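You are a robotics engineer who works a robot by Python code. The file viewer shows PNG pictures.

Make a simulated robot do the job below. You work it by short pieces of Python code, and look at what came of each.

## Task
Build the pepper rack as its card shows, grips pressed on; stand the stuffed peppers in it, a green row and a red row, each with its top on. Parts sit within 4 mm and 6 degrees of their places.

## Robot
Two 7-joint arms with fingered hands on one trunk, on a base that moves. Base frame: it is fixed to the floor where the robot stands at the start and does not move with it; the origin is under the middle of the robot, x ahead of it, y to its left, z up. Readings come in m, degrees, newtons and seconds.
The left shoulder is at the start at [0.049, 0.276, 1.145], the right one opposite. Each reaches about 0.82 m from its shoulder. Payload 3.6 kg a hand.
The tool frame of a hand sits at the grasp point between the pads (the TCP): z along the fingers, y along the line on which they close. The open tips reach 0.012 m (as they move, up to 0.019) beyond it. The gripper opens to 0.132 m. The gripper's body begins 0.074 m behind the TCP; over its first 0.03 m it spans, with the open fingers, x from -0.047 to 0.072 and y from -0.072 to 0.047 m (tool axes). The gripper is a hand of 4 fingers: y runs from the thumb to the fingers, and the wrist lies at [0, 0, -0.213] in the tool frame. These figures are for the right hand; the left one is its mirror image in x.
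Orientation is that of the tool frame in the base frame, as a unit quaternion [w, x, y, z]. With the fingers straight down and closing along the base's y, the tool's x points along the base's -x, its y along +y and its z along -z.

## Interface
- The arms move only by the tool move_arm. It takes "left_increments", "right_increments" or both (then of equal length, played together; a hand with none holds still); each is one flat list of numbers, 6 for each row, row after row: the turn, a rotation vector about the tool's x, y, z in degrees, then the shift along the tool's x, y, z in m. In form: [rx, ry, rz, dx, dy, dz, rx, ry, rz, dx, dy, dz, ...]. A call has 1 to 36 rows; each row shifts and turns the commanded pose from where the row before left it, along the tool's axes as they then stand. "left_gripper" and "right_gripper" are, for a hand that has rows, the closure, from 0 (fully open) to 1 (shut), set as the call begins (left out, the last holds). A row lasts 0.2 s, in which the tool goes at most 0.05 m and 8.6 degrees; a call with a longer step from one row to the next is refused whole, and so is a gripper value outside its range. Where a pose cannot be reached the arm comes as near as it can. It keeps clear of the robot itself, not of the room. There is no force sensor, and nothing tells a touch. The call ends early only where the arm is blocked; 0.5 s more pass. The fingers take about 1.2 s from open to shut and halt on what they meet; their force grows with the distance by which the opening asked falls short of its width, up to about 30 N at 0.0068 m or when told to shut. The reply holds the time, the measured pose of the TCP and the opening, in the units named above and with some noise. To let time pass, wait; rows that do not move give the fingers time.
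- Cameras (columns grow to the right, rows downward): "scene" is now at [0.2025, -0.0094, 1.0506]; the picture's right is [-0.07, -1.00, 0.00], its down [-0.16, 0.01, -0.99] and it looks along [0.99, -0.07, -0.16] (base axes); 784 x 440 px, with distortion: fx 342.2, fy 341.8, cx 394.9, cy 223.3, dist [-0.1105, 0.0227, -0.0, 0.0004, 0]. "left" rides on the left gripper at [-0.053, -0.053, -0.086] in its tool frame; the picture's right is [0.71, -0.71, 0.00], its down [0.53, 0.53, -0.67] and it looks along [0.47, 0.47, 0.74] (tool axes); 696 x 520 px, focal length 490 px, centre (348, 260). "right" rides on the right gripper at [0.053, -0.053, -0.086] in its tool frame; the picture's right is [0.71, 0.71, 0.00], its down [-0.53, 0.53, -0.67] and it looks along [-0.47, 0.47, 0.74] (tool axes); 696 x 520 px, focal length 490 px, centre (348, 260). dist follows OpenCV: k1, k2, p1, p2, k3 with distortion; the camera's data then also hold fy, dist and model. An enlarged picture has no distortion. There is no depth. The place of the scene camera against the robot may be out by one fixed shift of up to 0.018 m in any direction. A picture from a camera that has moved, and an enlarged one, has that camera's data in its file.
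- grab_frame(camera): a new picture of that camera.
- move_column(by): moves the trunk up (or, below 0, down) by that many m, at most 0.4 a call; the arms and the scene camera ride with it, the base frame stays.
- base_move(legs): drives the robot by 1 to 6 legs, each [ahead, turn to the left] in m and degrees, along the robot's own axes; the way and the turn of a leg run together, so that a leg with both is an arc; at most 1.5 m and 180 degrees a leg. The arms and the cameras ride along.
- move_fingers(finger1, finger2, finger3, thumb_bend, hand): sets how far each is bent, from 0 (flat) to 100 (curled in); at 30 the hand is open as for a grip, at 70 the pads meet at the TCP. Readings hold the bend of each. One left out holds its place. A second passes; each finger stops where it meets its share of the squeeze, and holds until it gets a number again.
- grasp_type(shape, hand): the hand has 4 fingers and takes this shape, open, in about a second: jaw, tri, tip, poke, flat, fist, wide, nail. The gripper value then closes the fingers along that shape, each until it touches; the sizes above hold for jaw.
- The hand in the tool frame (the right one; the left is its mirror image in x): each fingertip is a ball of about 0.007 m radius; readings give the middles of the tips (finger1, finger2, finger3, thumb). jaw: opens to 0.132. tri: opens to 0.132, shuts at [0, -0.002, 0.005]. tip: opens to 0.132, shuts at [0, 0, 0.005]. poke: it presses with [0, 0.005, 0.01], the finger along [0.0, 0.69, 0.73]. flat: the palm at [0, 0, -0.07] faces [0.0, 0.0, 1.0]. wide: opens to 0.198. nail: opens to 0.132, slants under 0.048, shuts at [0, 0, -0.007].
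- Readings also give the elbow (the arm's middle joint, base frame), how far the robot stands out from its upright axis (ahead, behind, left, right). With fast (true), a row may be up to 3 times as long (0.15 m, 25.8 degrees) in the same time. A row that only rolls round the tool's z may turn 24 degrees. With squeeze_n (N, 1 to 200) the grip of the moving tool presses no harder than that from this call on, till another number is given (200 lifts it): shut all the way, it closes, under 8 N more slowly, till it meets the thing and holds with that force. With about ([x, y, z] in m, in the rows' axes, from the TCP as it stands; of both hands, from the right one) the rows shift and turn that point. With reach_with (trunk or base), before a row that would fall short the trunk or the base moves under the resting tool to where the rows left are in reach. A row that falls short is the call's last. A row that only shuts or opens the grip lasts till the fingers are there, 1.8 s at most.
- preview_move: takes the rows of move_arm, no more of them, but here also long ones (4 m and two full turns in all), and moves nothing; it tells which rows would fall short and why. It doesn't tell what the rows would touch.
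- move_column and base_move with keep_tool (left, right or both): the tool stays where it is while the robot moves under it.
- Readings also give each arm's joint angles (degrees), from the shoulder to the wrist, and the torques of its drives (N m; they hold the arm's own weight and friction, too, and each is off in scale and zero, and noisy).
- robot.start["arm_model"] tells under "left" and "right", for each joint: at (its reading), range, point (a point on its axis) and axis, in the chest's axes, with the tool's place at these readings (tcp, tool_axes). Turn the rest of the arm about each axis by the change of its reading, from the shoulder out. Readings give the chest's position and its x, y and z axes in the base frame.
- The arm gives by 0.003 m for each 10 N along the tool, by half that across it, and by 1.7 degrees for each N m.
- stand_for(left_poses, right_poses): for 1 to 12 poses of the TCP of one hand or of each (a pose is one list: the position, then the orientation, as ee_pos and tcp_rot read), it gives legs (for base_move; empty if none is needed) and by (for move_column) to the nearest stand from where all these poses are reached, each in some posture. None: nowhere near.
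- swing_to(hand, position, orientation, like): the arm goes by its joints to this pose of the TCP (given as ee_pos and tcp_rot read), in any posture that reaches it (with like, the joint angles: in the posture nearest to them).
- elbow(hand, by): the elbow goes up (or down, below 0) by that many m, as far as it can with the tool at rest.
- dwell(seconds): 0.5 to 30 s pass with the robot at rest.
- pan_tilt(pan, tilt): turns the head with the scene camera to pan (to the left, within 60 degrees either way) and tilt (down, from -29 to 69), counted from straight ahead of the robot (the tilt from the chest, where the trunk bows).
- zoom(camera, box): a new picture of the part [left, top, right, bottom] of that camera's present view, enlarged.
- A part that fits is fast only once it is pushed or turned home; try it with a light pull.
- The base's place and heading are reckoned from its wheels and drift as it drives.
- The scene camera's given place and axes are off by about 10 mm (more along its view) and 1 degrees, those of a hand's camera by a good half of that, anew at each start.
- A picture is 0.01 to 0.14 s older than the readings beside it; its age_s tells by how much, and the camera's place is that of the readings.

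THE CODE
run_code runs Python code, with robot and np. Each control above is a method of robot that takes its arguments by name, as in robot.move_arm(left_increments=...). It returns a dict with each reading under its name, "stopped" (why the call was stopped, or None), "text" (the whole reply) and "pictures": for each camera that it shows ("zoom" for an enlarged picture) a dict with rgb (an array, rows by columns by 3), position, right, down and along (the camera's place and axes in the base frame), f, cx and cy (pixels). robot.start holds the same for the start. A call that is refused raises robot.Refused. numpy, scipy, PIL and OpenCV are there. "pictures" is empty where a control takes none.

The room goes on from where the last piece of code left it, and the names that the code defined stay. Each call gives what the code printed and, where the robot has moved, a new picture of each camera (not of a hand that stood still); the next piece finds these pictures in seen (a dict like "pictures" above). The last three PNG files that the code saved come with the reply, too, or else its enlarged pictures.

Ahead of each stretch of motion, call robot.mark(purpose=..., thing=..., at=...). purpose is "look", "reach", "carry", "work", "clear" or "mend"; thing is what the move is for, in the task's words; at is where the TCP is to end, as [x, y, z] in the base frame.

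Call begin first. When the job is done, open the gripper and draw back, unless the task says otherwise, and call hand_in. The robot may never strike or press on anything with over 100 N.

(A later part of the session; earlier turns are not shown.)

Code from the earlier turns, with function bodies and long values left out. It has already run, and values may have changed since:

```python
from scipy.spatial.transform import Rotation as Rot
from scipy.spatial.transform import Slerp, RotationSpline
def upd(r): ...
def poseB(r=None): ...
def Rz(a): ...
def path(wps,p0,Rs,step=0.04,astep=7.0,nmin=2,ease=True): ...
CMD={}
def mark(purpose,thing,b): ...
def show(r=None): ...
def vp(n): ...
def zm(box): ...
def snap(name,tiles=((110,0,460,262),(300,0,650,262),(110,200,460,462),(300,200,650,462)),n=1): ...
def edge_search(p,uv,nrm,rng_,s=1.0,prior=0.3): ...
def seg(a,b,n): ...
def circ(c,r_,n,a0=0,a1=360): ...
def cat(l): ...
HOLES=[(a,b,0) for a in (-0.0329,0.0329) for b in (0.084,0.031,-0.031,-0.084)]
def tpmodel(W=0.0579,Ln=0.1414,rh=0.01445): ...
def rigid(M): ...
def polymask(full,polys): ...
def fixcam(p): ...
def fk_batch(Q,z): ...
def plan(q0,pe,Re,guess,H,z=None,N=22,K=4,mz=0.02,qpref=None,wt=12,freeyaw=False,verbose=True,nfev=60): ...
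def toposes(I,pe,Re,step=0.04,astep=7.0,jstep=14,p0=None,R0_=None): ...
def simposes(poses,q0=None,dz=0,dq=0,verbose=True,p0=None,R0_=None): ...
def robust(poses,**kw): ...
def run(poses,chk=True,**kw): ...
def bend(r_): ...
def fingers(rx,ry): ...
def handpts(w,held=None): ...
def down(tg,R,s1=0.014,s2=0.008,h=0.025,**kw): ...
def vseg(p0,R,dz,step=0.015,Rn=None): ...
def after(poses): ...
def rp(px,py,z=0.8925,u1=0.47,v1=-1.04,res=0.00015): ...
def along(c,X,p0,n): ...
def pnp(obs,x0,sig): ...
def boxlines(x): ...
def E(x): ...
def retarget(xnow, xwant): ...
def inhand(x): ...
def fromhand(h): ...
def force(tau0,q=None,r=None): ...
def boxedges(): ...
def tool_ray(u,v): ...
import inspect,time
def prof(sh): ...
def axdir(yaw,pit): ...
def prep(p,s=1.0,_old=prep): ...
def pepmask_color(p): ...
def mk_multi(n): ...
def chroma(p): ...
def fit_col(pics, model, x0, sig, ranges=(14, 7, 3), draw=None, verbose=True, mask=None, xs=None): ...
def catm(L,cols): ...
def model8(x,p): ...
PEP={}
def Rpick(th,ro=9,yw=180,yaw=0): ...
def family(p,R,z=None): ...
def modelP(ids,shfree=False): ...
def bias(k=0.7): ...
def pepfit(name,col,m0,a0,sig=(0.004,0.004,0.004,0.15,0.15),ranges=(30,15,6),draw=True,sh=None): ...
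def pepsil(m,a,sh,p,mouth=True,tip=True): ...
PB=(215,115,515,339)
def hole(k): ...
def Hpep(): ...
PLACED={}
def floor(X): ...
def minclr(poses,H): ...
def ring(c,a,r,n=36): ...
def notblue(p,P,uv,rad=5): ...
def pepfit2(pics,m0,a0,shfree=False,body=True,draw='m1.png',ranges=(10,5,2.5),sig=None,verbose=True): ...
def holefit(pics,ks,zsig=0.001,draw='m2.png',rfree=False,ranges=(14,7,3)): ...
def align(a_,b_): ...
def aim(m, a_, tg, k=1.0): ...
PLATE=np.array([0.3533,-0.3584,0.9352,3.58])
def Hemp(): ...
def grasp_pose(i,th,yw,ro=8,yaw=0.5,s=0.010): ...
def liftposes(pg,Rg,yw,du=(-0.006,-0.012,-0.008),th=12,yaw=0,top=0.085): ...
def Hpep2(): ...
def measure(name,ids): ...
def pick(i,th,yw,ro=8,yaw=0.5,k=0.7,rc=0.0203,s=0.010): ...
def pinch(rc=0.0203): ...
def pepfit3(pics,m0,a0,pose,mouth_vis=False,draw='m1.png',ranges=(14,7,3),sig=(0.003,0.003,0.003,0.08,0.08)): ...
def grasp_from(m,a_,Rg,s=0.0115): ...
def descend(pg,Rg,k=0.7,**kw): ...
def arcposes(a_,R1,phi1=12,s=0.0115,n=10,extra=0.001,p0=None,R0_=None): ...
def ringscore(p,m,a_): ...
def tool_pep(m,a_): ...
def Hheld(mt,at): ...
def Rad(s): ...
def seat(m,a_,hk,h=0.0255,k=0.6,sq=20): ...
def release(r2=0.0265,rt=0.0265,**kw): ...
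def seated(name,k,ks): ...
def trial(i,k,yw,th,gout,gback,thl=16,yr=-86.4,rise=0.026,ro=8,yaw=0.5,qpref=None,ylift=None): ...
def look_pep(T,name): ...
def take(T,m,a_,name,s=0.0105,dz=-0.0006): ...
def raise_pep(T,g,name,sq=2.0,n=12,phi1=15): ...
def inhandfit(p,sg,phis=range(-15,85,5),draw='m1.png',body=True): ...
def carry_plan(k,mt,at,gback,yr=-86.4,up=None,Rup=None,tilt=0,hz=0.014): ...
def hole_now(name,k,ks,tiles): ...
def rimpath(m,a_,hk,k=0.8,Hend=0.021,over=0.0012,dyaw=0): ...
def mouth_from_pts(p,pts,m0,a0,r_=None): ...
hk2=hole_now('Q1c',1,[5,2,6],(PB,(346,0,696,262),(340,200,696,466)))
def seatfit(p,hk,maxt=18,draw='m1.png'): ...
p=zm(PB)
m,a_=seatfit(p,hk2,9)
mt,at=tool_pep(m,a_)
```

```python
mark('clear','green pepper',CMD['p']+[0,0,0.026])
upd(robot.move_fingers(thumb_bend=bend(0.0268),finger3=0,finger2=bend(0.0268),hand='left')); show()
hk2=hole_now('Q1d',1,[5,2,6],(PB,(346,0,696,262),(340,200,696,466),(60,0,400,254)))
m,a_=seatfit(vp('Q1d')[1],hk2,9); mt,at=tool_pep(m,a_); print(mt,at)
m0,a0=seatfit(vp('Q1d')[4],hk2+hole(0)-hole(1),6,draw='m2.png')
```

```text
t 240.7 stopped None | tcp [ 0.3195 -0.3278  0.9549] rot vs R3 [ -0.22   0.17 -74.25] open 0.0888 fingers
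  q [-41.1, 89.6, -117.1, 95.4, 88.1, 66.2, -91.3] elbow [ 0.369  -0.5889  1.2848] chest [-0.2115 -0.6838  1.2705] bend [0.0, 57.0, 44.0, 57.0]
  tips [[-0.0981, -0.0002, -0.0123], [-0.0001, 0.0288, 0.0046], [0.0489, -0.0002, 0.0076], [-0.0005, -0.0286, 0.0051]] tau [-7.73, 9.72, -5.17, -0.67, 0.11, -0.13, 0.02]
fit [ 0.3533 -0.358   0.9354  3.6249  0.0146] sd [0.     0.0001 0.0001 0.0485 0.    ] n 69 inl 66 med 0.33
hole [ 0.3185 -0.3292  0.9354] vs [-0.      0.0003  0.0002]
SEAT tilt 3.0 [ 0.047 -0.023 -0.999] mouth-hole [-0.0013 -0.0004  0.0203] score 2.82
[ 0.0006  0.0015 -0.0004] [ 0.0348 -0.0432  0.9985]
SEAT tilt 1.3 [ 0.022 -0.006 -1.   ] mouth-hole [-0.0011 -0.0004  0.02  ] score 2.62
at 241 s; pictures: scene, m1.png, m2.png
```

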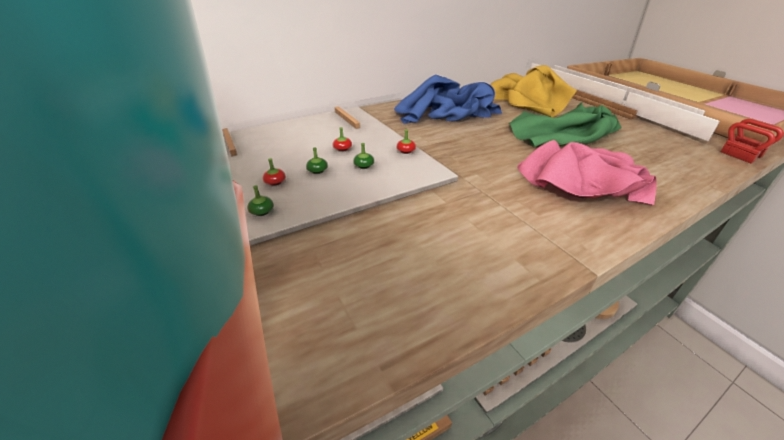

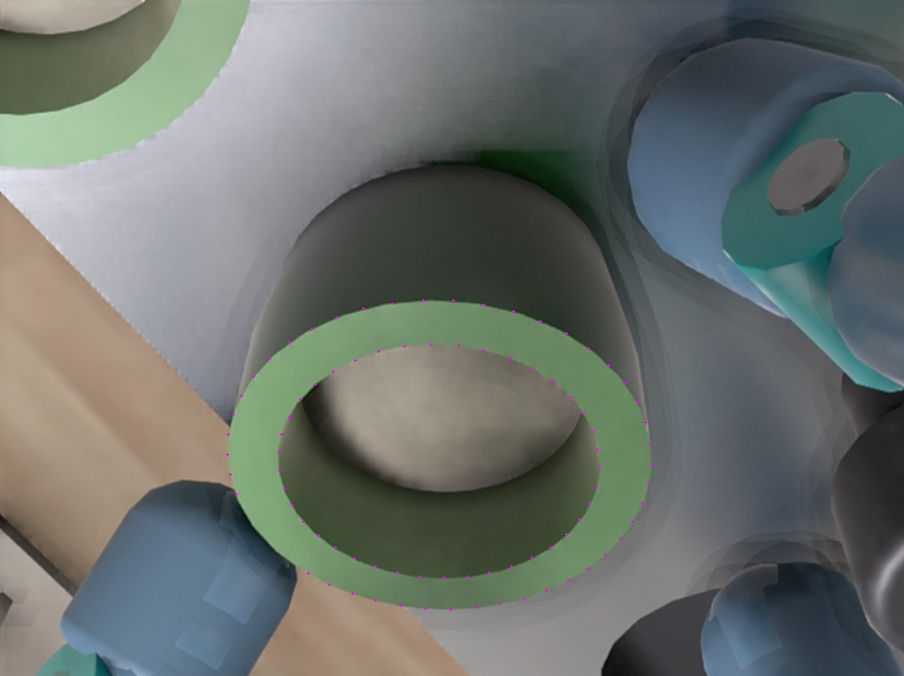

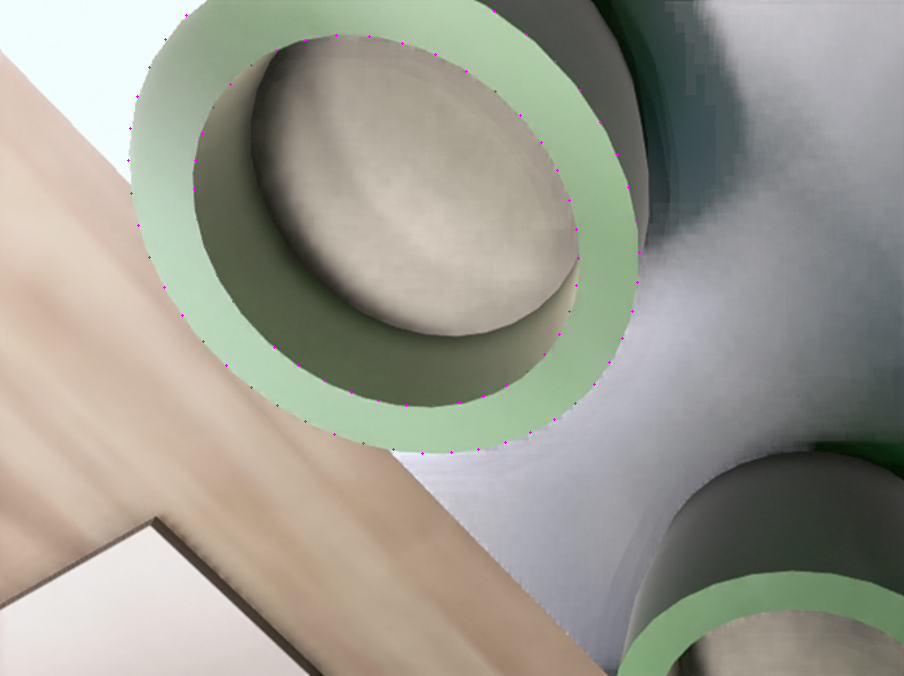

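```python
PLACED[1]=0.958
T1=trial(5,5,180,13,[[-25,110,-115,110,70,50,-120],[-5,115,-100,118,45,25,-140]],[[-15,130,-105,115,50,45,-120],[-35,100,-130,90,85,70,-90]],thl=14,ro=7)
T0=trial(5,5,0,13,[[-30,110,-110,110,65,45,-30],[-30,115,-80,118,50,25,30]],[[-30,130,-90,115,50,45,0],[-35,100,-130,90,85,70,-90]],thl=14,ro=7)
```

```text
plan end [ -21.  120.  -85.  122.   61.   25. -157.] {'hor': 0.254, 'zc': -0.002, 'card': 0.08, 'hcard': 0.124, 'wall': 0.176, 'shelf': 0.05, 'mar': 14.113, 'tilt': 14.744, 'sv': 0.049, 'len': 0.339, 'err': 0.0, 'cost': 7.366}
  sim n 38 [ -24.  130.  -82.  135.   60.   19. -150.] mar 8 dq 10 err 0.0001 clr [0.08  0.18  0.034]
  sim n 38 [ -20.  129.  -84.  134.   58.   17. -149.] mar 8 dq 10 err 0.0001 clr [0.08  0.179 0.032]
  sim n 38 [ -27.  131.  -79.  135.   61.   21. -151.] mar 8 dq 9 err 0.0001 clr [0.08  0.181 0.038]
 at grasp [ -18.  114.  -85.  120.   67.   21. -163.] ok True clr [-0.001  0.008  0.019  0.019  0.019  0.017  0.02   0.021  0.034  0.045  0.044  0.036  0.019  0.036  0.018  0.02   0.035  0.025  0.014  0.004 -0.002]
plan end [ -45.   95. -118.   87.   80.   72.  -90.] {'hor': 0.152, 'zc': -0.013, 'card': 0.097, 'hcard': 0.099, 'wall': 0.138, 'shelf': 0.034, 'mar': 12.115, 'tilt': 15.643, 'sv': 0.049, 'len': 0.373, 'err': 0.0, 'cost': 9.855}
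  sim n 54 [ -44.   95. -118.   87.   80.   72.  -90.] mar 8 dq 10 err 0.0001 clr [0.08  0.171 0.034]
  sim n 54 [ -41.   94. -122.   86.   81.   72.  -90.] mar 8 dq 10 err 0.0001 clr [0.08  0.171 0.032]
  sim n 54 [ -47.   96. -115.   87.   79.   71.  -90.] mar 8 dq 9 err 0.0001 clr [0.08  0.171 0.038]
 ok True clr [-0.01  -0.003  0.007  0.018  0.028  0.032  0.043  0.046  0.034  0.019  0.022  0.044  0.04   0.032  0.018  0.012]
plan end [-22. 120. -85. 122.  61.  25.  23.] {'hor': 0.113, 'zc': -0.002, 'card': 0.093, 'hcard': 0.092, 'wall': 0.188, 'shelf': 0.052, 'mar': 14.472, 'tilt': 14.744, 'sv': 0.049, 'len': 0.328, 'err': 0.0, 'cost': 6.737}
  sim n 38 [-25. 131. -79. 135.  56.  17.  26.] mar 9 dq 12 err 0.0001 clr [0.09  0.18  0.034]
  sim n 38 [-22. 130. -81. 134.  54.  15.  27.] mar 10 dq 12 err 0.0001 clr [0.092 0.179 0.031]
  sim n 38 [-28. 132. -76. 135.  58.  18.  25.] mar 9 dq 12 err 0.0001 clr [0.088 0.181 0.037]
 at grasp [-19. 114. -85. 120.  67.  21.  17.] ok True clr [-0.001  0.008  0.019  0.019  0.021  0.017  0.018  0.02   0.02   0.029  0.04   0.037  0.032  0.026  0.022  0.019  0.017  0.033  0.017  0.005 -0.002]
plan end [ -39.   94. -125.   86.   82.   73.  -90.] {'hor': 0.188, 'zc': -0.013, 'card': 0.095, 'hcard': 0.081, 'wall': 0.155, 'shelf': 0.034, 'mar': 12.053, 'tilt': 16.323, 'sv': 0.046, 'len': 0.367, 'err': 0.0, 'cost': 11.201}
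  sim n 57 [ -38.   94. -126.   86.   82.   74.  -90.] mar 9 dq 12 err 0.0001 clr [0.09  0.171 0.034]
  sim n 57 [ -36.   93. -130.   86.   83.   74.  -90.] mar 10 dq 12 err 0.0001 clr [0.092 0.171 0.031]
  sim n 57 [ -41.   95. -123.   87.   81.   73.  -90.] mar 9 dq 12 err 0.0001 clr [0.088 0.171 0.037]
 ok True clr [-0.01   0.002  0.018  0.035  0.03   0.021  0.016  0.032  0.046  0.046  0.045  0.039  0.026  0.02   0.018  0.018  0.018  0.015  0.012]
at 241 s; pictures: none, as the robot has not moved
```

```python
T=trial(5,5,180,13,[[-25,110,-115,110,70,50,-120],[-5,115,-100,118,45,25,-140]],[[-15,130,-105,115,50,45,-120],[-35,100,-130,90,85,70,-90]],thl=14,ro=6.5,yaw=2)
mark('reach','red pepper',T['pg']); run(T['out'],squeeze_n=40)
m,a_=look_pep(T,'P5')
```

```text
plan end [ -21.  120.  -85.  122.   61.   25. -156.] {'hor': 0.302, 'zc': -0.001, 'card': 0.08, 'hcard': 0.123, 'wall': 0.179, 'shelf': 0.047, 'mar': 13.748, 'tilt': 14.518, 'sv': 0.048, 'len': 0.34, 'err': 0.0, 'cost': 7.608}
  sim n 38 [ -23.  130.  -82.  134.   61.   19. -149.] mar 9 dq 11 err 0.0001 clr [0.079 0.18  0.034]
  sim n 38 [ -20.  129.  -85.  134.   59.   18. -148.] mar 9 dq 11 err 0.0001 clr [0.079 0.179 0.032]
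  sim n 38 [ -27.  131.  -79.  135.   62.   21. -150.] mar 8 dq 10 err 0.0001 clr [0.079 0.181 0.038]
 at grasp [ -18.  114.  -85.  120.   68.   20. -162.] ok True clr [-0.001  0.008  0.019  0.019  0.02   0.017  0.019  0.02   0.031  0.043  0.042  0.035  0.021  0.027  0.022  0.017  0.036  0.028  0.017  0.005 -0.001]
plan end [ -44.   95. -118.   87.   80.   72.  -90.] {'hor': 0.151, 'zc': -0.013, 'card': 0.097, 'hcard': 0.099, 'wall': 0.139, 'shelf': 0.034, 'mar': 12.097, 'tilt': 15.572, 'sv': 0.049, 'len': 0.372, 'err': 0.0, 'cost': 9.774}
  sim n 54 [ -44.   95. -119.   87.   80.   72.  -90.] mar 9 dq 11 err 0.0001 clr [0.079 0.171 0.034]
  sim n 54 [ -41.   94. -122.   86.   81.   72.  -90.] mar 9 dq 11 err 0.0001 clr [0.079 0.171 0.032]
  sim n 54 [ -47.   96. -115.   87.   79.   71.  -90.] mar 8 dq 10 err 0.0001 clr [0.079 0.171 0.038]
 ok True clr [-0.01  -0.003  0.007  0.018  0.028  0.032  0.043  0.045  0.033  0.019  0.022  0.044  0.039  0.031  0.018  0.012]
t 245.4 stopped None | tcp [ 0.3258 -0.6408  0.9237] rot vs R3 [ -19.36  -10.09 -176.05] open 0.0888 fingers
  q [-20.1, 121.3, -87.4, 122.5, 60.4, 25.8, -156.0] elbow [ 0.3553 -0.7034  1.4071] chest [-0.2115 -0.684   1.2706] bend [0.0, 57.0, 0.0, 57.0]
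  tips [[-0.0981, -0.0002, -0.0123], [-0.0001, 0.0288, 0.0046], [0.0978, 0.0001, -0.0118], [-0.0005, -0.0286, 0.0051]] tau [0.03, 11.01, -1.6, -0.35, 0.04, 0.07, 0.11]
  err [0.001  0.0018 0.0004] [ 0.16 -0.34 -0.12]
mouth [ 0.3274 -0.6474  0.8855] axis [-0.99  -0.005 -0.142] tilt 81.9 | tool: mouth [-0.0098 -0.0024  0.0377] axis [0.934 0.067 0.35 ] n 65 med 0.39 sd [0.0002 0.0001 0.0004 0.004  0.002 ]
mouth [ 0.3273 -0.6473  0.8853] axis [-0.989 -0.007 -0.145] | tool: mouth [-0.0096 -0.0022  0.0378] axis [0.933 0.066 0.353] pinch s -0.0023 axis off [-0.0118 -0.0024  0.0315] n 130 med 0.23
use [ 0.3272 -0.6472  0.8851] yaw 0.4
at 245 s; pictures: scene, left, m1.png
```

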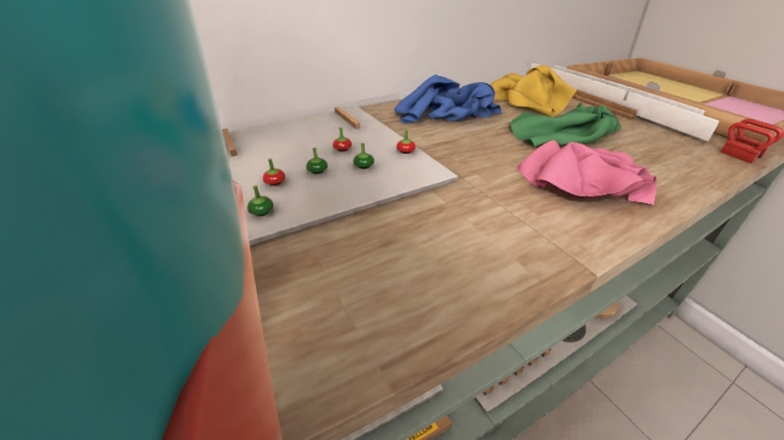

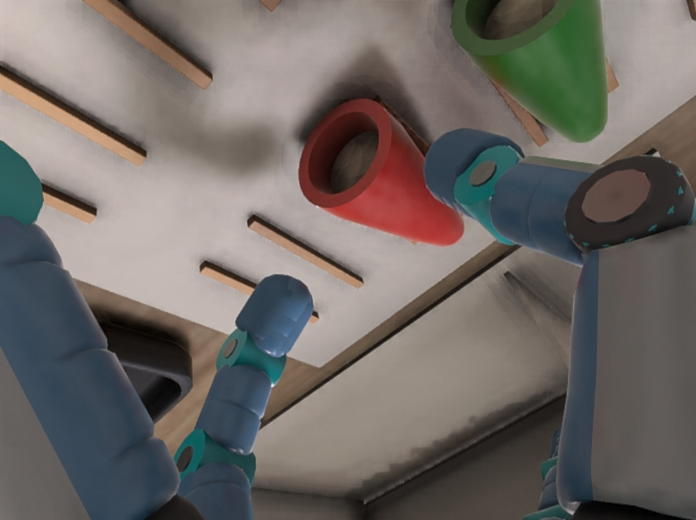

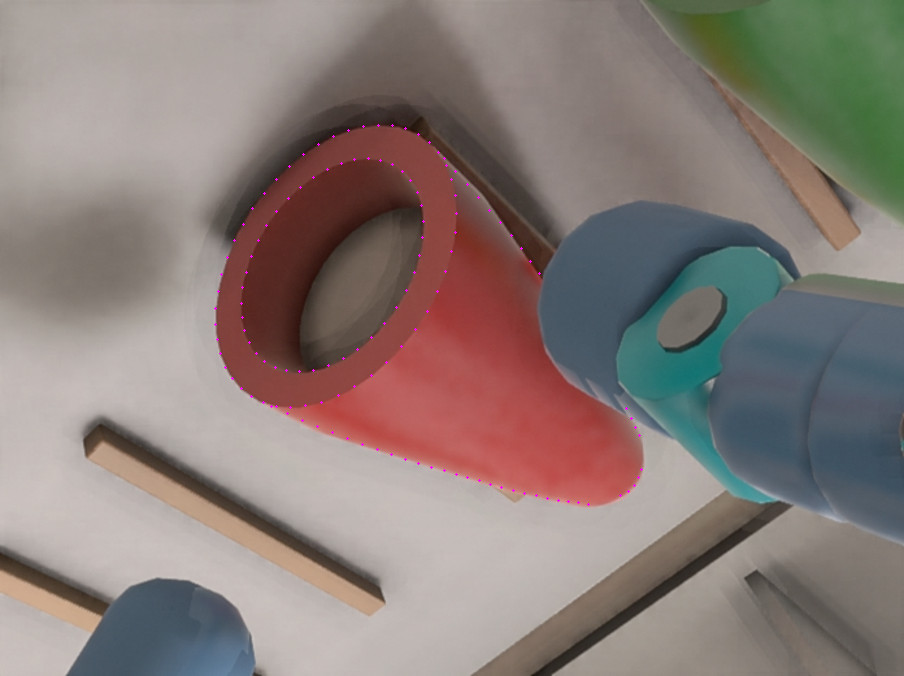

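```python
def take(T,m,a_,name,s=0.0108,dz=0.0012,dv=0.0003):
    Rg=T['Rg']; pg=grasp_from(m,a_,Rg,s)+[0,dv,dz]; descend(pg,Rg,squeeze_n=8)
    box=(220,110,570,372) if T['yw']==180 else (130,20,540,327)
    def chk():
        p=zm(box); m2,a2=pepfit3([p],m,a_,poseB(),T['yw']==180,ranges=(14,7,3),draw=None); R=poseB()[1]; pin=CMD['est']+0.0055*R[:,2]; s2=(pin-m2)@a2
        off=m2+s2*a2-pin; y=R[:,1]; off=off-y*(off@y); return m2,a2,s2,off,(m2+s2*a2-pin)@y
    m2,a2,s2,off,oy=chk(); print('s',round(s2,4),'axis - pinch',off.round(4),'y',round(oy,4))
    T['g']=(m2,a2,s2); T['off']=off
    if not -0.0024<off[2]<0.0002 or not 0.008<s2<0.0135 or abs(oy)>0.0035:
        print('not closing'); return None
    pinch2(); return T['g']
def pinch2():
    upd(robot.move_fingers(finger2=bend(0.019),thumb_bend=bend(0.020),hand='left')); show()
g=take(T,m,a_,'P5b')
```

```text
t 246.8 stopped None | tcp [ 0.3189 -0.6467  0.8912] rot vs R3 [ -19.36  -10.09 -176.05] open 0.0888 fingers
  q [-17.3, 115.4, -87.0, 120.8, 66.6, 21.2, -161.6] elbow [ 0.366  -0.6899  1.3772] chest [-0.2115 -0.684   1.2706] bend [0.0, 57.0, 0.0, 57.0]
  tips [[-0.0981, -0.0002, -0.0123], [-0.0001, 0.0288, 0.0046], [0.0978, 0.0001, -0.0118], [-0.0005, -0.0286, 0.0051]] tau [0.07, 10.51, -1.25, -0.27, 0.13, -0.03, 0.0]
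  err [0.002  0.0008 0.0015] [ 0.16 -0.34 -0.12]
landed off by [ 0.0009 -0.0001  0.0011]
mouth [ 0.3272 -0.6472  0.8859] axis [-0.989 -0.01  -0.144] | tool: mouth [-0.0095 -0.0006  0.0034] axis [0.934 0.063 0.353] pinch s 0.0097 axis off [-0.0005 -0.      0.0013] n 136 med 0.27
s 0.0097 axis - pinch [ 0.0002 -0.0001 -0.0013] y -0.0
t 248.1 stopped None | tcp [ 0.3188 -0.6467  0.8915] rot vs R3 [ -19.35  -10.08 -175.94] open 0.0868 fingers
  q [-17.3, 115.5, -87.0, 120.8, 66.6, 21.2, -161.6] elbow [ 0.366  -0.6899  1.3772] chest [-0.2116 -0.6841  1.2706] bend [0.0, 59.0, 0.0, 62.0]
  tips [[-0.0981, -0.0002, -0.0123], [0.0, 0.0245, 0.0063], [0.0978, 0.0001, -0.0118], [-0.0004, -0.0204, 0.0058]] tau [-0.51, 10.98, -1.34, -0.17, 0.0, -0.03, 0.02]
at 248 s; pictures: scene, left, 591_zoom.png
```

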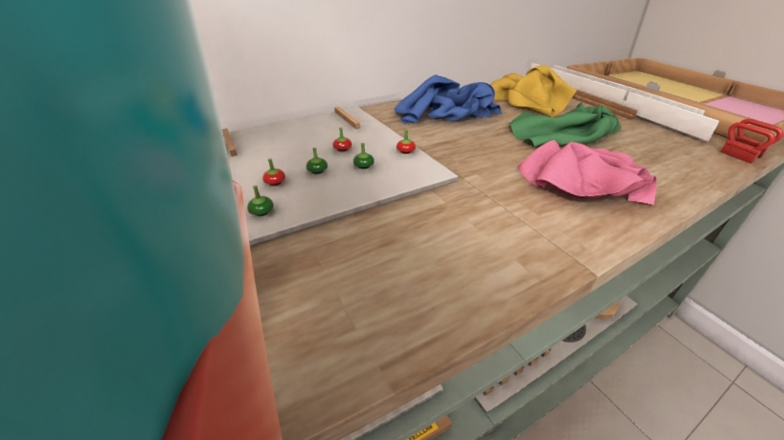

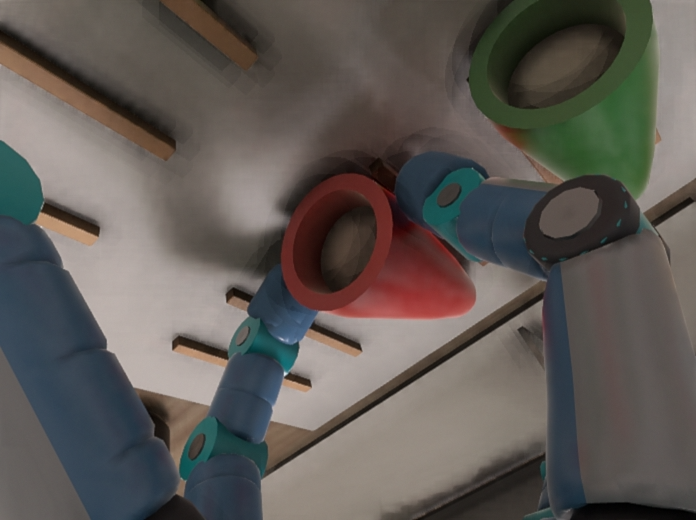

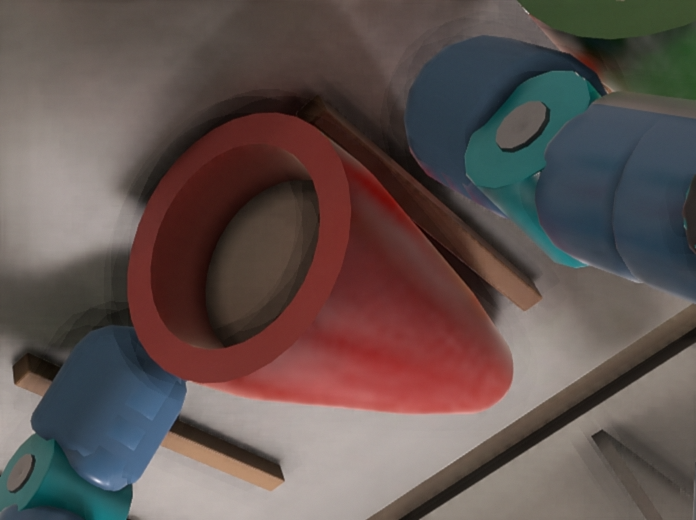

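```python
m,a_=raise_pep(T,g,'P5c',phi1=14)
```

```text
sim n 12 [ -15.  124.  -86.  134.   67.   12. -161.] mar 10 dq 1 err 0.0001 clr [0.103 0.187 0.051]
  sim n 12 [ -18.  124.  -83.  133.   70.   12. -163.] mar 9 dq 2 err 0.0001 clr [0.107 0.185 0.051]
  sim n 12 [ -13.  125.  -89.  134.   63.   12. -158.] mar 10 dq 1 err 0.0 clr [0.1   0.188 0.051]
t 250.8 stopped None | tcp [ 0.2746 -0.6475  0.9384] rot vs R3 [ -21.46   -0.29 -176.57] open 0.0868 fingers
  q [-15.8, 125.7, -86.6, 134.0, 63.8, 13.2, -158.1] elbow [ 0.3434 -0.7102  1.4269] chest [-0.2116 -0.684   1.2706] bend [0.0, 60.0, 0.0, 61.0]
  tips [[-0.0981, -0.0002, -0.0123], [0.0005, 0.0233, 0.0063], [0.0978, 0.0001, -0.0118], [-0.0008, -0.0214, 0.0048]] tau [0.29, 9.83, -1.09, -0.1, 0.09, -0.09, 0.04]
  err [0.0002 0.0006 0.0012] [ 0.08 -0.14  0.14]
mouth [ 0.276  -0.6469  0.9407] axis [-0.381  0.017 -0.925] | tool: mouth [ 0.0001  0.0007 -0.0031] axis [0.147 0.03  0.989] pinch s 0.0085 axis off [ 0.0013  0.0009 -0.0002] n 119 med 0.2
  score 2.88 from plumb 22.4 in hand 8.5 tip [ 0.2483 -0.6457  0.8733]
at 251 s; pictures: scene, left, m1.png
```

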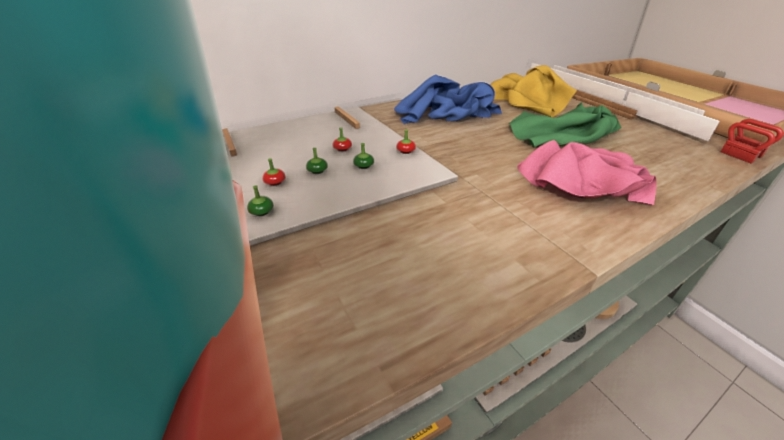

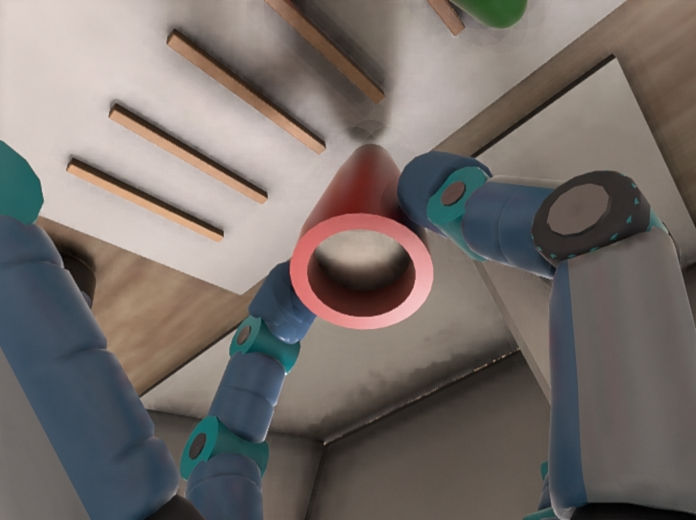

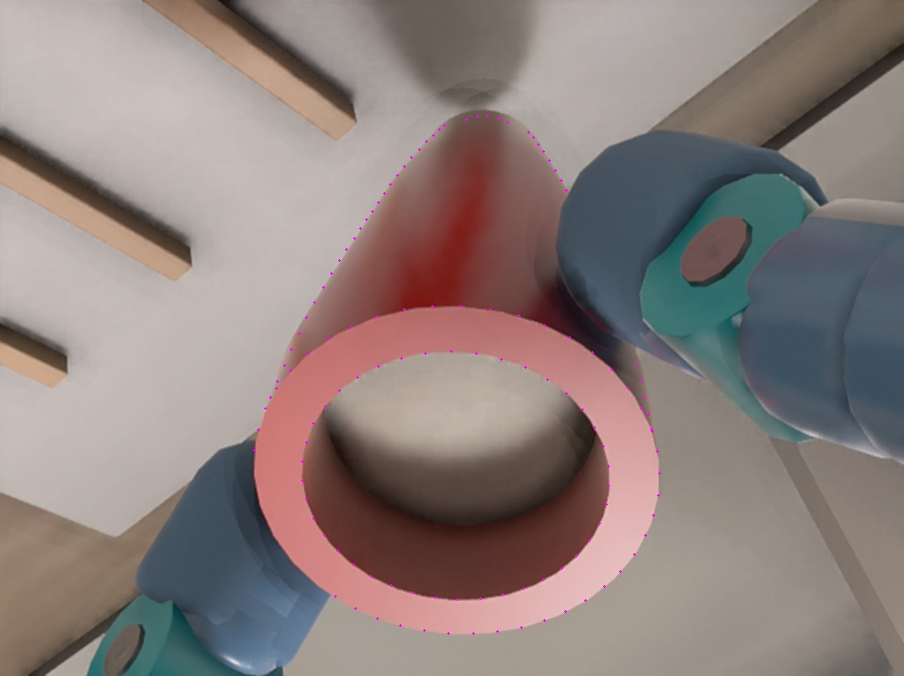

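```python
def carry(T,m,a_,name,yr=-86.4,tilt=None,up=(0.008,0,0.024),dth=2,dyaw=5,sq=14):
    mt,at=tool_pep(m,a_); tl=-np.degrees(np.arctan2(at[0],at[2])) if tilt is None else tilt
    ps,ok=carry_plan(T['k'],mt,at,T['gback'],yr=yr,up=up,Rup=Rpick(T['thl']+dth,0,T['yw'],T['yaw']+T['sg']*dyaw),tilt=tl)
    ps=[(CMD['p']+[0,0,z],CMD['R']) for z in (0.0002,0.0006,0.002)]+ps
    if not(ok and minclr(ps,Hheld(mt,at))[8:].min()>0.005): print('not run'); return None,None
    run(ps,squeeze_n=sq); v=snap(name,tiles=((200,100,530,347),)); ph=T['sg']*np.degrees(np.arctan2(at[0],at[2]))
    return inhandfit(v['tiles'][0],T['sg'],np.arange(ph-9,ph+7,3))
m,a_=carry(T,m,a_,'Q5')
```

```text
plan end [ -42.  101. -117.   94.   81.   58.  -92.] {'hor': 0.092, 'zc': -0.011, 'card': 0.1, 'hcard': 0.099, 'wall': 0.139, 'shelf': 0.038, 'mar': 13.047, 'tilt': 16.008, 'sv': 0.051, 'len': 0.377, 'err': 0.0, 'cost': 8.116}
  sim n 20 [ -41.  101. -117.   94.   81.   59.  -92.] mar 10 dq 7 err 0.0001 clr [0.1   0.168 0.038]
  sim n 20 [ -44.  101. -114.   94.   80.   58.  -92.] mar 9 dq 8 err 0.0001 clr [0.105 0.168 0.037]
  sim n 20 [ -39.  101. -120.   94.   81.   59.  -92.] mar 10 dq 7 err 0.0001 clr [0.096 0.168 0.038]
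 ok True axis at end [-0.  0. -1.] clr [-0.028 -0.019 -0.011 -0.009 -0.004  0.003  0.01   0.018  0.018  0.028  0.041  0.045  0.034  0.02   0.023  0.046  0.041  0.031  0.017  0.011]
[[   0.282   -0.648    0.961  -24.     129.     -81.     133.      54.      21.    -143.   ]
 [   0.31    -0.595    0.984  -28.     128.     -93.     128.      61.      37.    -135.   ]
 [   0.336   -0.554    1.012  -31.     128.    -101.     125.      67.      46.    -126.   ]
 [   0.355   -0.524    1.032  -34.     128.    -105.     122.      71.      51.    -116.   ]
 [   0.37    -0.492    1.048  -36.     124.    -109.     117.      71.      57.    -109.   ]
 [   0.384   -0.447    1.054  -38.     119.    -113.     111.      73.      60.    -103.   ]
 [   0.393   -0.392    1.048  -40.     112.    -115.     104.      78.      60.     -98.   ]
 [   0.389   -0.341    1.027  -41.     104.    -116.      97.      80.      59.     -94.   ]]
not run
at 251 s; pictures: none, as the robot has not moved
```

```python
LYING={2,3,6,7}
TOPS={'gD':(0.513,-0.728),'rD':(0.463,-0.739),'gC':(0.277,-0.823),'rC':(0.343,-0.857),'gB':(0.344,-0.922),'rB':(0.395,-0.985),'gA':(0.322,-0.99),'rA':(0.335,-1.075)}
def floor(X):
    Rp=Rz(PLATE[3])[:2,:2]; L=(X[...,:2]-PLATE[:2])@Rp
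    def box(c,h,Y=L): return np.hypot(np.maximum(0,np.abs(Y[...,0]-c[0])-h[0]),np.maximum(0,np.abs(Y[...,1]-c[1])-h[1]))
    f=np.maximum(0.876,0.936-1.2*box((0,0),(0.068,0.152)))
    for c in (0.128,-0.128): f=np.maximum(f,0.960-1.2*box((0,c),(0.038,0.019)))
    f=np.maximum(f,0.961-1.2*np.maximum(0,np.hypot(L[...,0],L[...,1])-0.02))
    for k,t in PLACED.items(): f=np.maximum(f,t-1.2*np.maximum(0,np.hypot(L[...,0]-HOLES[k][0],L[...,1]-HOLES[k][1])-0.027))
    for i in LYING: f=np.maximum(f,0.902-1.2*box((PEP[i][0]-0.03,PEP[i][1]),(0.04,0.025),X))
    for c in (-0.594,-0.674): f=np.maximum(f,0.89-1.2*box((0.52,c),(0.065,0.016),X))
    for c in TOPS.values(): f=np.maximum(f,0.907-1.2*np.maximum(0,np.hypot(X[...,0]-c[0],X[...,1]-c[1])-0.02))
    return f
m,a_=inhandfit(vp('P5c')[1],1,range(3,15,3),draw=None)
m,a_=carry(T,m,a_,'Q5')
```

```text
mouth [ 0.276  -0.6469  0.9407] axis [-0.38   0.016 -0.925] | tool: mouth [ 0.      0.0006 -0.0031] axis [0.147 0.029 0.989] pinch s 0.0085 axis off [ 0.0013  0.0009 -0.0002] n 120 med 0.2
  score 2.88 from plumb 22.4 in hand 8.5 tip [ 0.2483 -0.6457  0.8733]
plan end [ -42.  101. -116.   94.   81.   58.  -92.] {'hor': 0.096, 'zc': 0.011, 'card': 0.1, 'hcard': 0.099, 'wall': 0.137, 'shelf': 0.038, 'mar': 12.966, 'tilt': 16.008, 'sv': 0.049, 'len': 0.381, 'err': 0.0, 'cost': 7.779}
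  sim n 19 [ -41.  101. -117.   94.   81.   59.  -92.] mar 10 dq 7 err 0.0001 clr [0.1   0.168 0.038]
  sim n 19 [ -44.  101. -113.   94.   80.   58.  -92.] mar 9 dq 8 err 0.0001 clr [0.105 0.168 0.037]
  sim n 19 [ -39.  101. -120.   94.   81.   59.  -92.] mar 10 dq 7 err 0.0001 clr [0.096 0.168 0.038]
 ok True axis at end [-0.  0. -1.] clr [0.003 0.012 0.02  0.021 0.023 0.027 0.031 0.026 0.019 0.036 0.041 0.033 0.017 0.023 0.047 0.042 0.032 0.017 0.011]
[[   0.282   -0.648    0.961  -24.     129.     -81.     133.      54.      21.    -143.   ]
 [   0.313   -0.605    0.972  -27.     128.     -89.     128.      61.      31.    -135.   ]
 [   0.339   -0.566    0.994  -30.     128.     -96.     125.      67.      39.    -127.   ]
 [   0.357   -0.532    1.022  -33.     128.    -103.     122.      70.      47.    -118.   ]
 [   0.372   -0.495    1.045  -36.     125.    -108.     117.      70.      55.    -111.   ]
 [   0.385   -0.448    1.055  -38.     120.    -113.     111.      73.      60.    -104.   ]
 [   0.393   -0.393    1.048  -40.     112.    -115.     105.      78.      60.     -98.   ]
 [   0.388   -0.341    1.028  -41.     104.    -116.      97.      80.      59.     -94.   ]]
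t 255.7 stopped None | tcp [ 0.3845 -0.322   1.0198] rot vs R3 [  7.81   5.66 -86.16] open 0.0868 fingers
  q [-42.7, 100.6, -116.7, 93.1, 80.1, 59.7, -91.6] elbow [ 0.3736 -0.6245  1.3312] chest [-0.2115 -0.6839  1.2701] bend [0.0, 61.0, 0.0, 62.0]
  tips [[-0.0981, -0.0002, -0.0123], [0.0002, 0.0218, 0.006], [0.0978, 0.0001, -0.0118], [-0.0005, -0.0198, 0.0047]] tau [-6.07, 10.44, -5.48, -1.26, 0.16, -0.31, 0.04]
  err [-0.0004  0.0029  0.0008] [0.15 0.04 0.19]
mouth [ 0.3846 -0.3232  1.0228] axis [-0.04   0.024 -0.999] | tool: mouth [ 0.0005  0.     -0.003 ] axis [0.123 0.067 0.99 ] pinch s 0.0083 axis off [ 0.0015  0.0006 -0.0002] n 116 med 0.32
  score 2.87 from plumb 2.7 in hand 7.1 tip [ 0.3817 -0.3214  0.9501]
at 256 s; pictures: scene, left, m1.png
```

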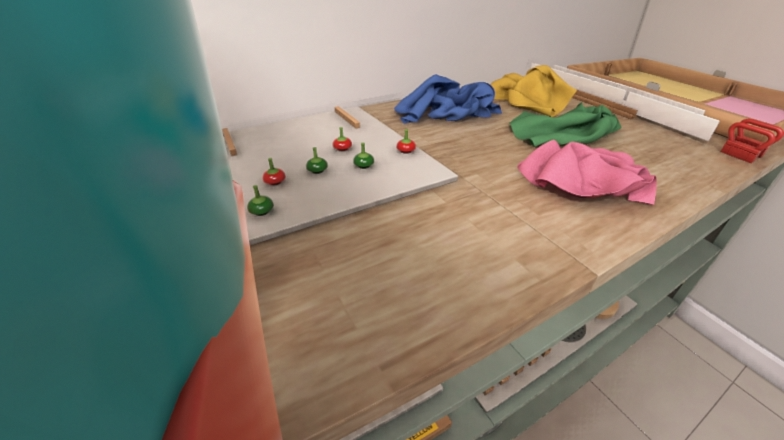

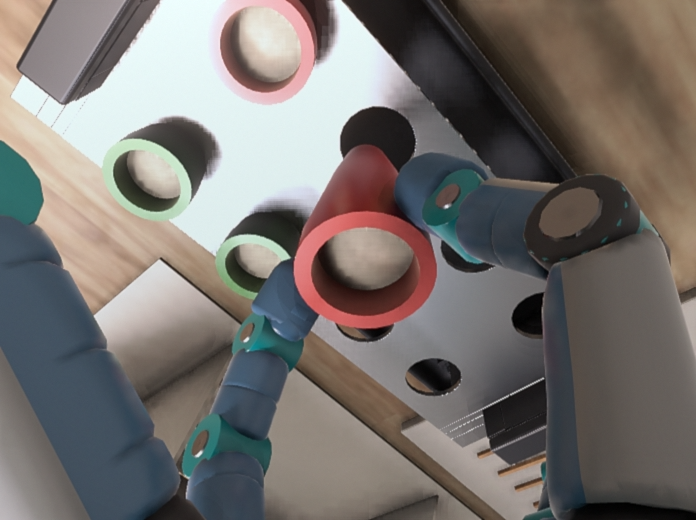

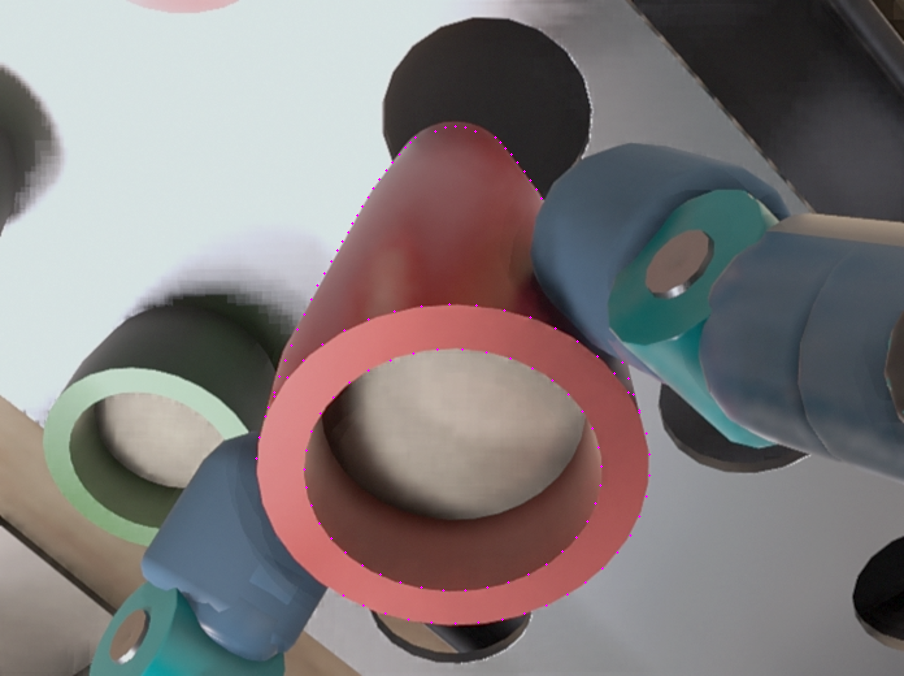

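```python
def aim(m,a_,tg,k=1.0,dyaw=0):
    A=Rz(dyaw)@align(a_,np.array([0,0,-1.])); t=CMD['est']; p=np.array(tg)-A@(m-t)
    return p-k*(t-CMD['p']), A@CMD['R']
def insert(m,a_,hk,dyaw=0,h=0.032,k=0.7):
    pt,Rt=aim(m,a_,hk+[0,0,h],k,dyaw); sl=Slerp([0,1],Rot.from_matrix([CMD['R'],Rt])); z0=CMD['p'][2]
    w=[(np.r_[0.2*CMD['p'][:2]+0.8*pt[:2],z0-0.012],sl(0.35).as_matrix()),(pt+[0,0,0.012],sl(0.95).as_matrix()),(pt,Rt)]
    ps=path(w,CMD['p'],CMD['R'],0.009,5,ease=False); assert robust(ps); return run(ps)
hk=hole_now('Q5',5,[5,7,3],(PB,(230,0,580,262),(300,200,650,462),(130,0,430,224))); hk=(hk+hole(5))/2
m4,a4=seatfit(vp('Q5')[4],hk+hole(4)-hole(5),6,draw=None)
insert(m,a_,hk,dyaw=-18)
v=snap('Q5b',tiles=(PB,)); m,a_=inhandfit(v['tiles'][0],1,range(-2,14,3),body=False)
```

```text
fit [ 0.3526 -0.3578  0.9355  3.6089  0.0145] sd [0.0001 0.0001 0.0001 0.0352 0.    ] n 118 inl 118 med 0.29
hole [ 0.3835 -0.3248  0.9355] vs [-0.0007  0.0006  0.0003]
SEAT tilt 1.0 [-0.011  0.015 -1.   ] mouth-hole [-0.001  -0.0003  0.0192] score 2.36
  sim n 7 [ -41.   94. -113.   92.   91.   57. -117.] mar 24 dq 6 err 0.0001 clr [0.094 0.174 0.141]
  sim n 7 [ -43.   94. -109.   92.   90.   56. -117.] mar 21 dq 6 err 0.0001 clr [0.098 0.174 0.136]
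  sim n 7 [ -38.   94. -117.   93.   91.   59. -117.] mar 27 dq 6 err 0.0001 clr [0.089 0.174 0.146]
t 257.4 stopped None | tcp [ 0.3859 -0.3247  0.9658] rot vs R3 [   9.31    1.39 -104.31] open 0.0868 fingers
  q [-41.7, 94.8, -112.8, 92.3, 90.0, 58.0, -116.3] elbow [ 0.3708 -0.6068  1.3068] chest [-0.2114 -0.6837  1.2701] bend [0.0, 61.0, 0.0, 62.0]
  tips [[-0.0981, -0.0002, -0.0123], [0.0002, 0.0218, 0.006], [0.0978, 0.0001, -0.0118], [-0.0005, -0.0198, 0.0047]] tau [-6.92, 10.03, -5.01, -1.19, 0.13, -0.22, 0.03]
  err [0.0015 0.0015 0.002 ] [ 0.15 -0.11 -0.17]
mouth [ 0.3852 -0.3263  0.9682] axis [-0.001 -0.001 -1.   ] tilt 0.1 | tool: mouth [ 0.0008  0.     -0.0028] axis [0.125 0.07  0.99 ] n 82 med 0.16 []
  score 2.88 from plumb 0.1 in hand 7.2 tip [ 0.3851 -0.3263  0.8954]
at 257 s; pictures: scene, left, m1.png
```

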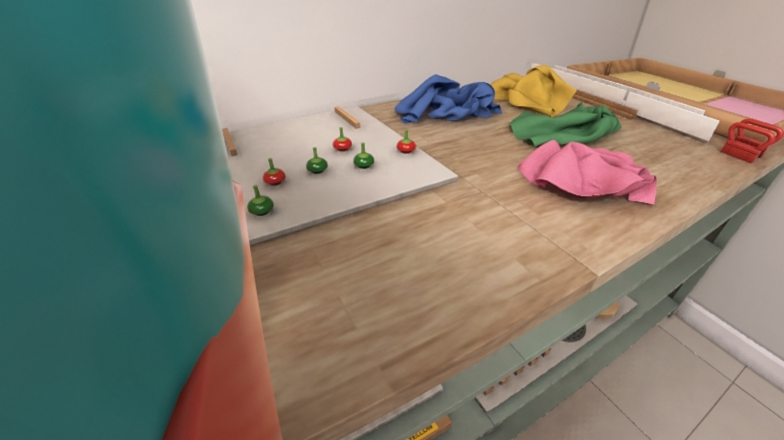

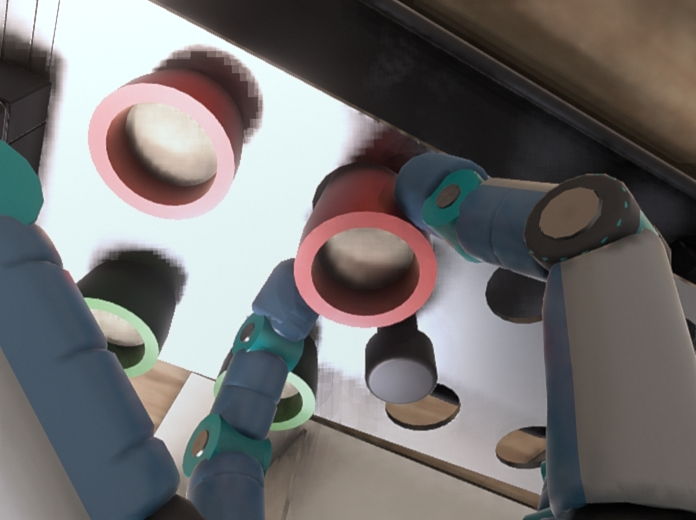

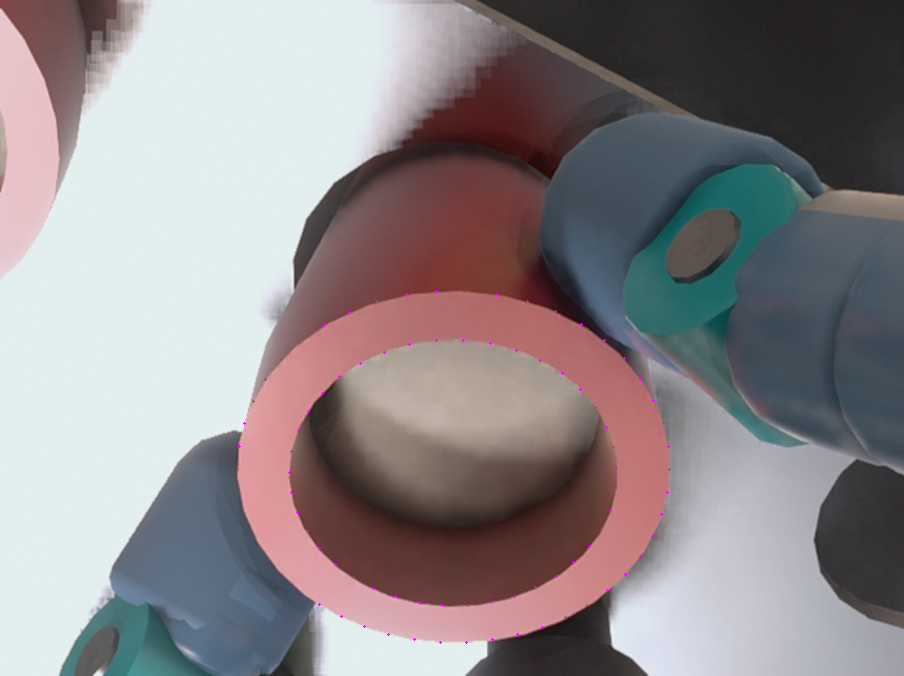

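```python
hk2=hole_now('Q5b',5,[5,6,2,3],(PB,(330,230,660,477)))
m,a_,x=pepfit2([vp('Q5b')[1]],m,a_,body=False,draw=None); print('off',(m-hk2).round(4))
seat(m,a_,hk2,h=0.0222,k=0.9,sq=4)
p=zm(PB); m,a_,x=pepfit2([p],CMD['est']+poseB()[1]@[0.0008,0,-0.0028],[0,0,-1],body=False,draw=None,ranges=(16,8,4,2.5))
hk3=hole_now('Q5c',5,[6,2,3],(PB,(330,230,660,477))); print('off',(m-hk3).round(4))
```

```text
fit [ 0.3535 -0.3584  0.9353  3.6211  0.0145] sd [0.0001 0.0001 0.0001 0.0581 0.    ] n 87 inl 82 med 0.32
hole [ 0.3843 -0.3254  0.9353] vs [ 0.0001 -0.      0.0001]
mouth [ 0.3852 -0.3263  0.9682] axis [-0.001 -0.001 -1.   ] tilt 0.1 | tool: mouth [ 0.0008  0.     -0.0028] axis [0.125 0.07  0.99 ] n 82 med 0.15 []
off [ 0.0008 -0.0009  0.0329]
t 258.7 stopped None | tcp [ 0.3849 -0.3228  0.955 ] rot vs R3 [   9.3     1.39 -104.24] open 0.087 fingers
  q [-41.2, 93.5, -112.2, 91.6, 91.0, 57.0, -116.9] elbow [ 0.3701 -0.6027  1.2996] chest [-0.2114 -0.6837  1.2701] bend [0.0, 60.0, 0.0, 62.0]
  tips [[-0.0981, -0.0002, -0.0123], [0.0003, 0.0232, 0.006], [0.0978, 0.0001, -0.0118], [-0.0001, -0.021, 0.0057]] tau [-7.61, 10.35, -5.15, -0.6, 0.15, -0.21, 0.01]
  err [0.0012 0.0024 0.0017] [ 0.1  -0.06 -0.1 ]
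mouth [ 0.385  -0.3241  0.9569] axis [-0.006 -0.027 -1.   ] tilt 1.6 | tool: mouth [ 0.0007 -0.0003 -0.0023] axis [0.151 0.069 0.986] n 82 med 0.3 []
fit [ 0.3545 -0.357   0.9363  3.8367  0.0145] sd [0.0002 0.0002 0.0002 0.0947 0.    ] n 59 inl 57 med 0.3
hole [ 0.3852 -0.3239  0.9363] vs [0.001  0.0015 0.0011]
off [-0.0002 -0.0003  0.0206]
at 259 s; pictures: scene, left, 620_zoom.png, 622_zoom.png, 623_zoom.png
```

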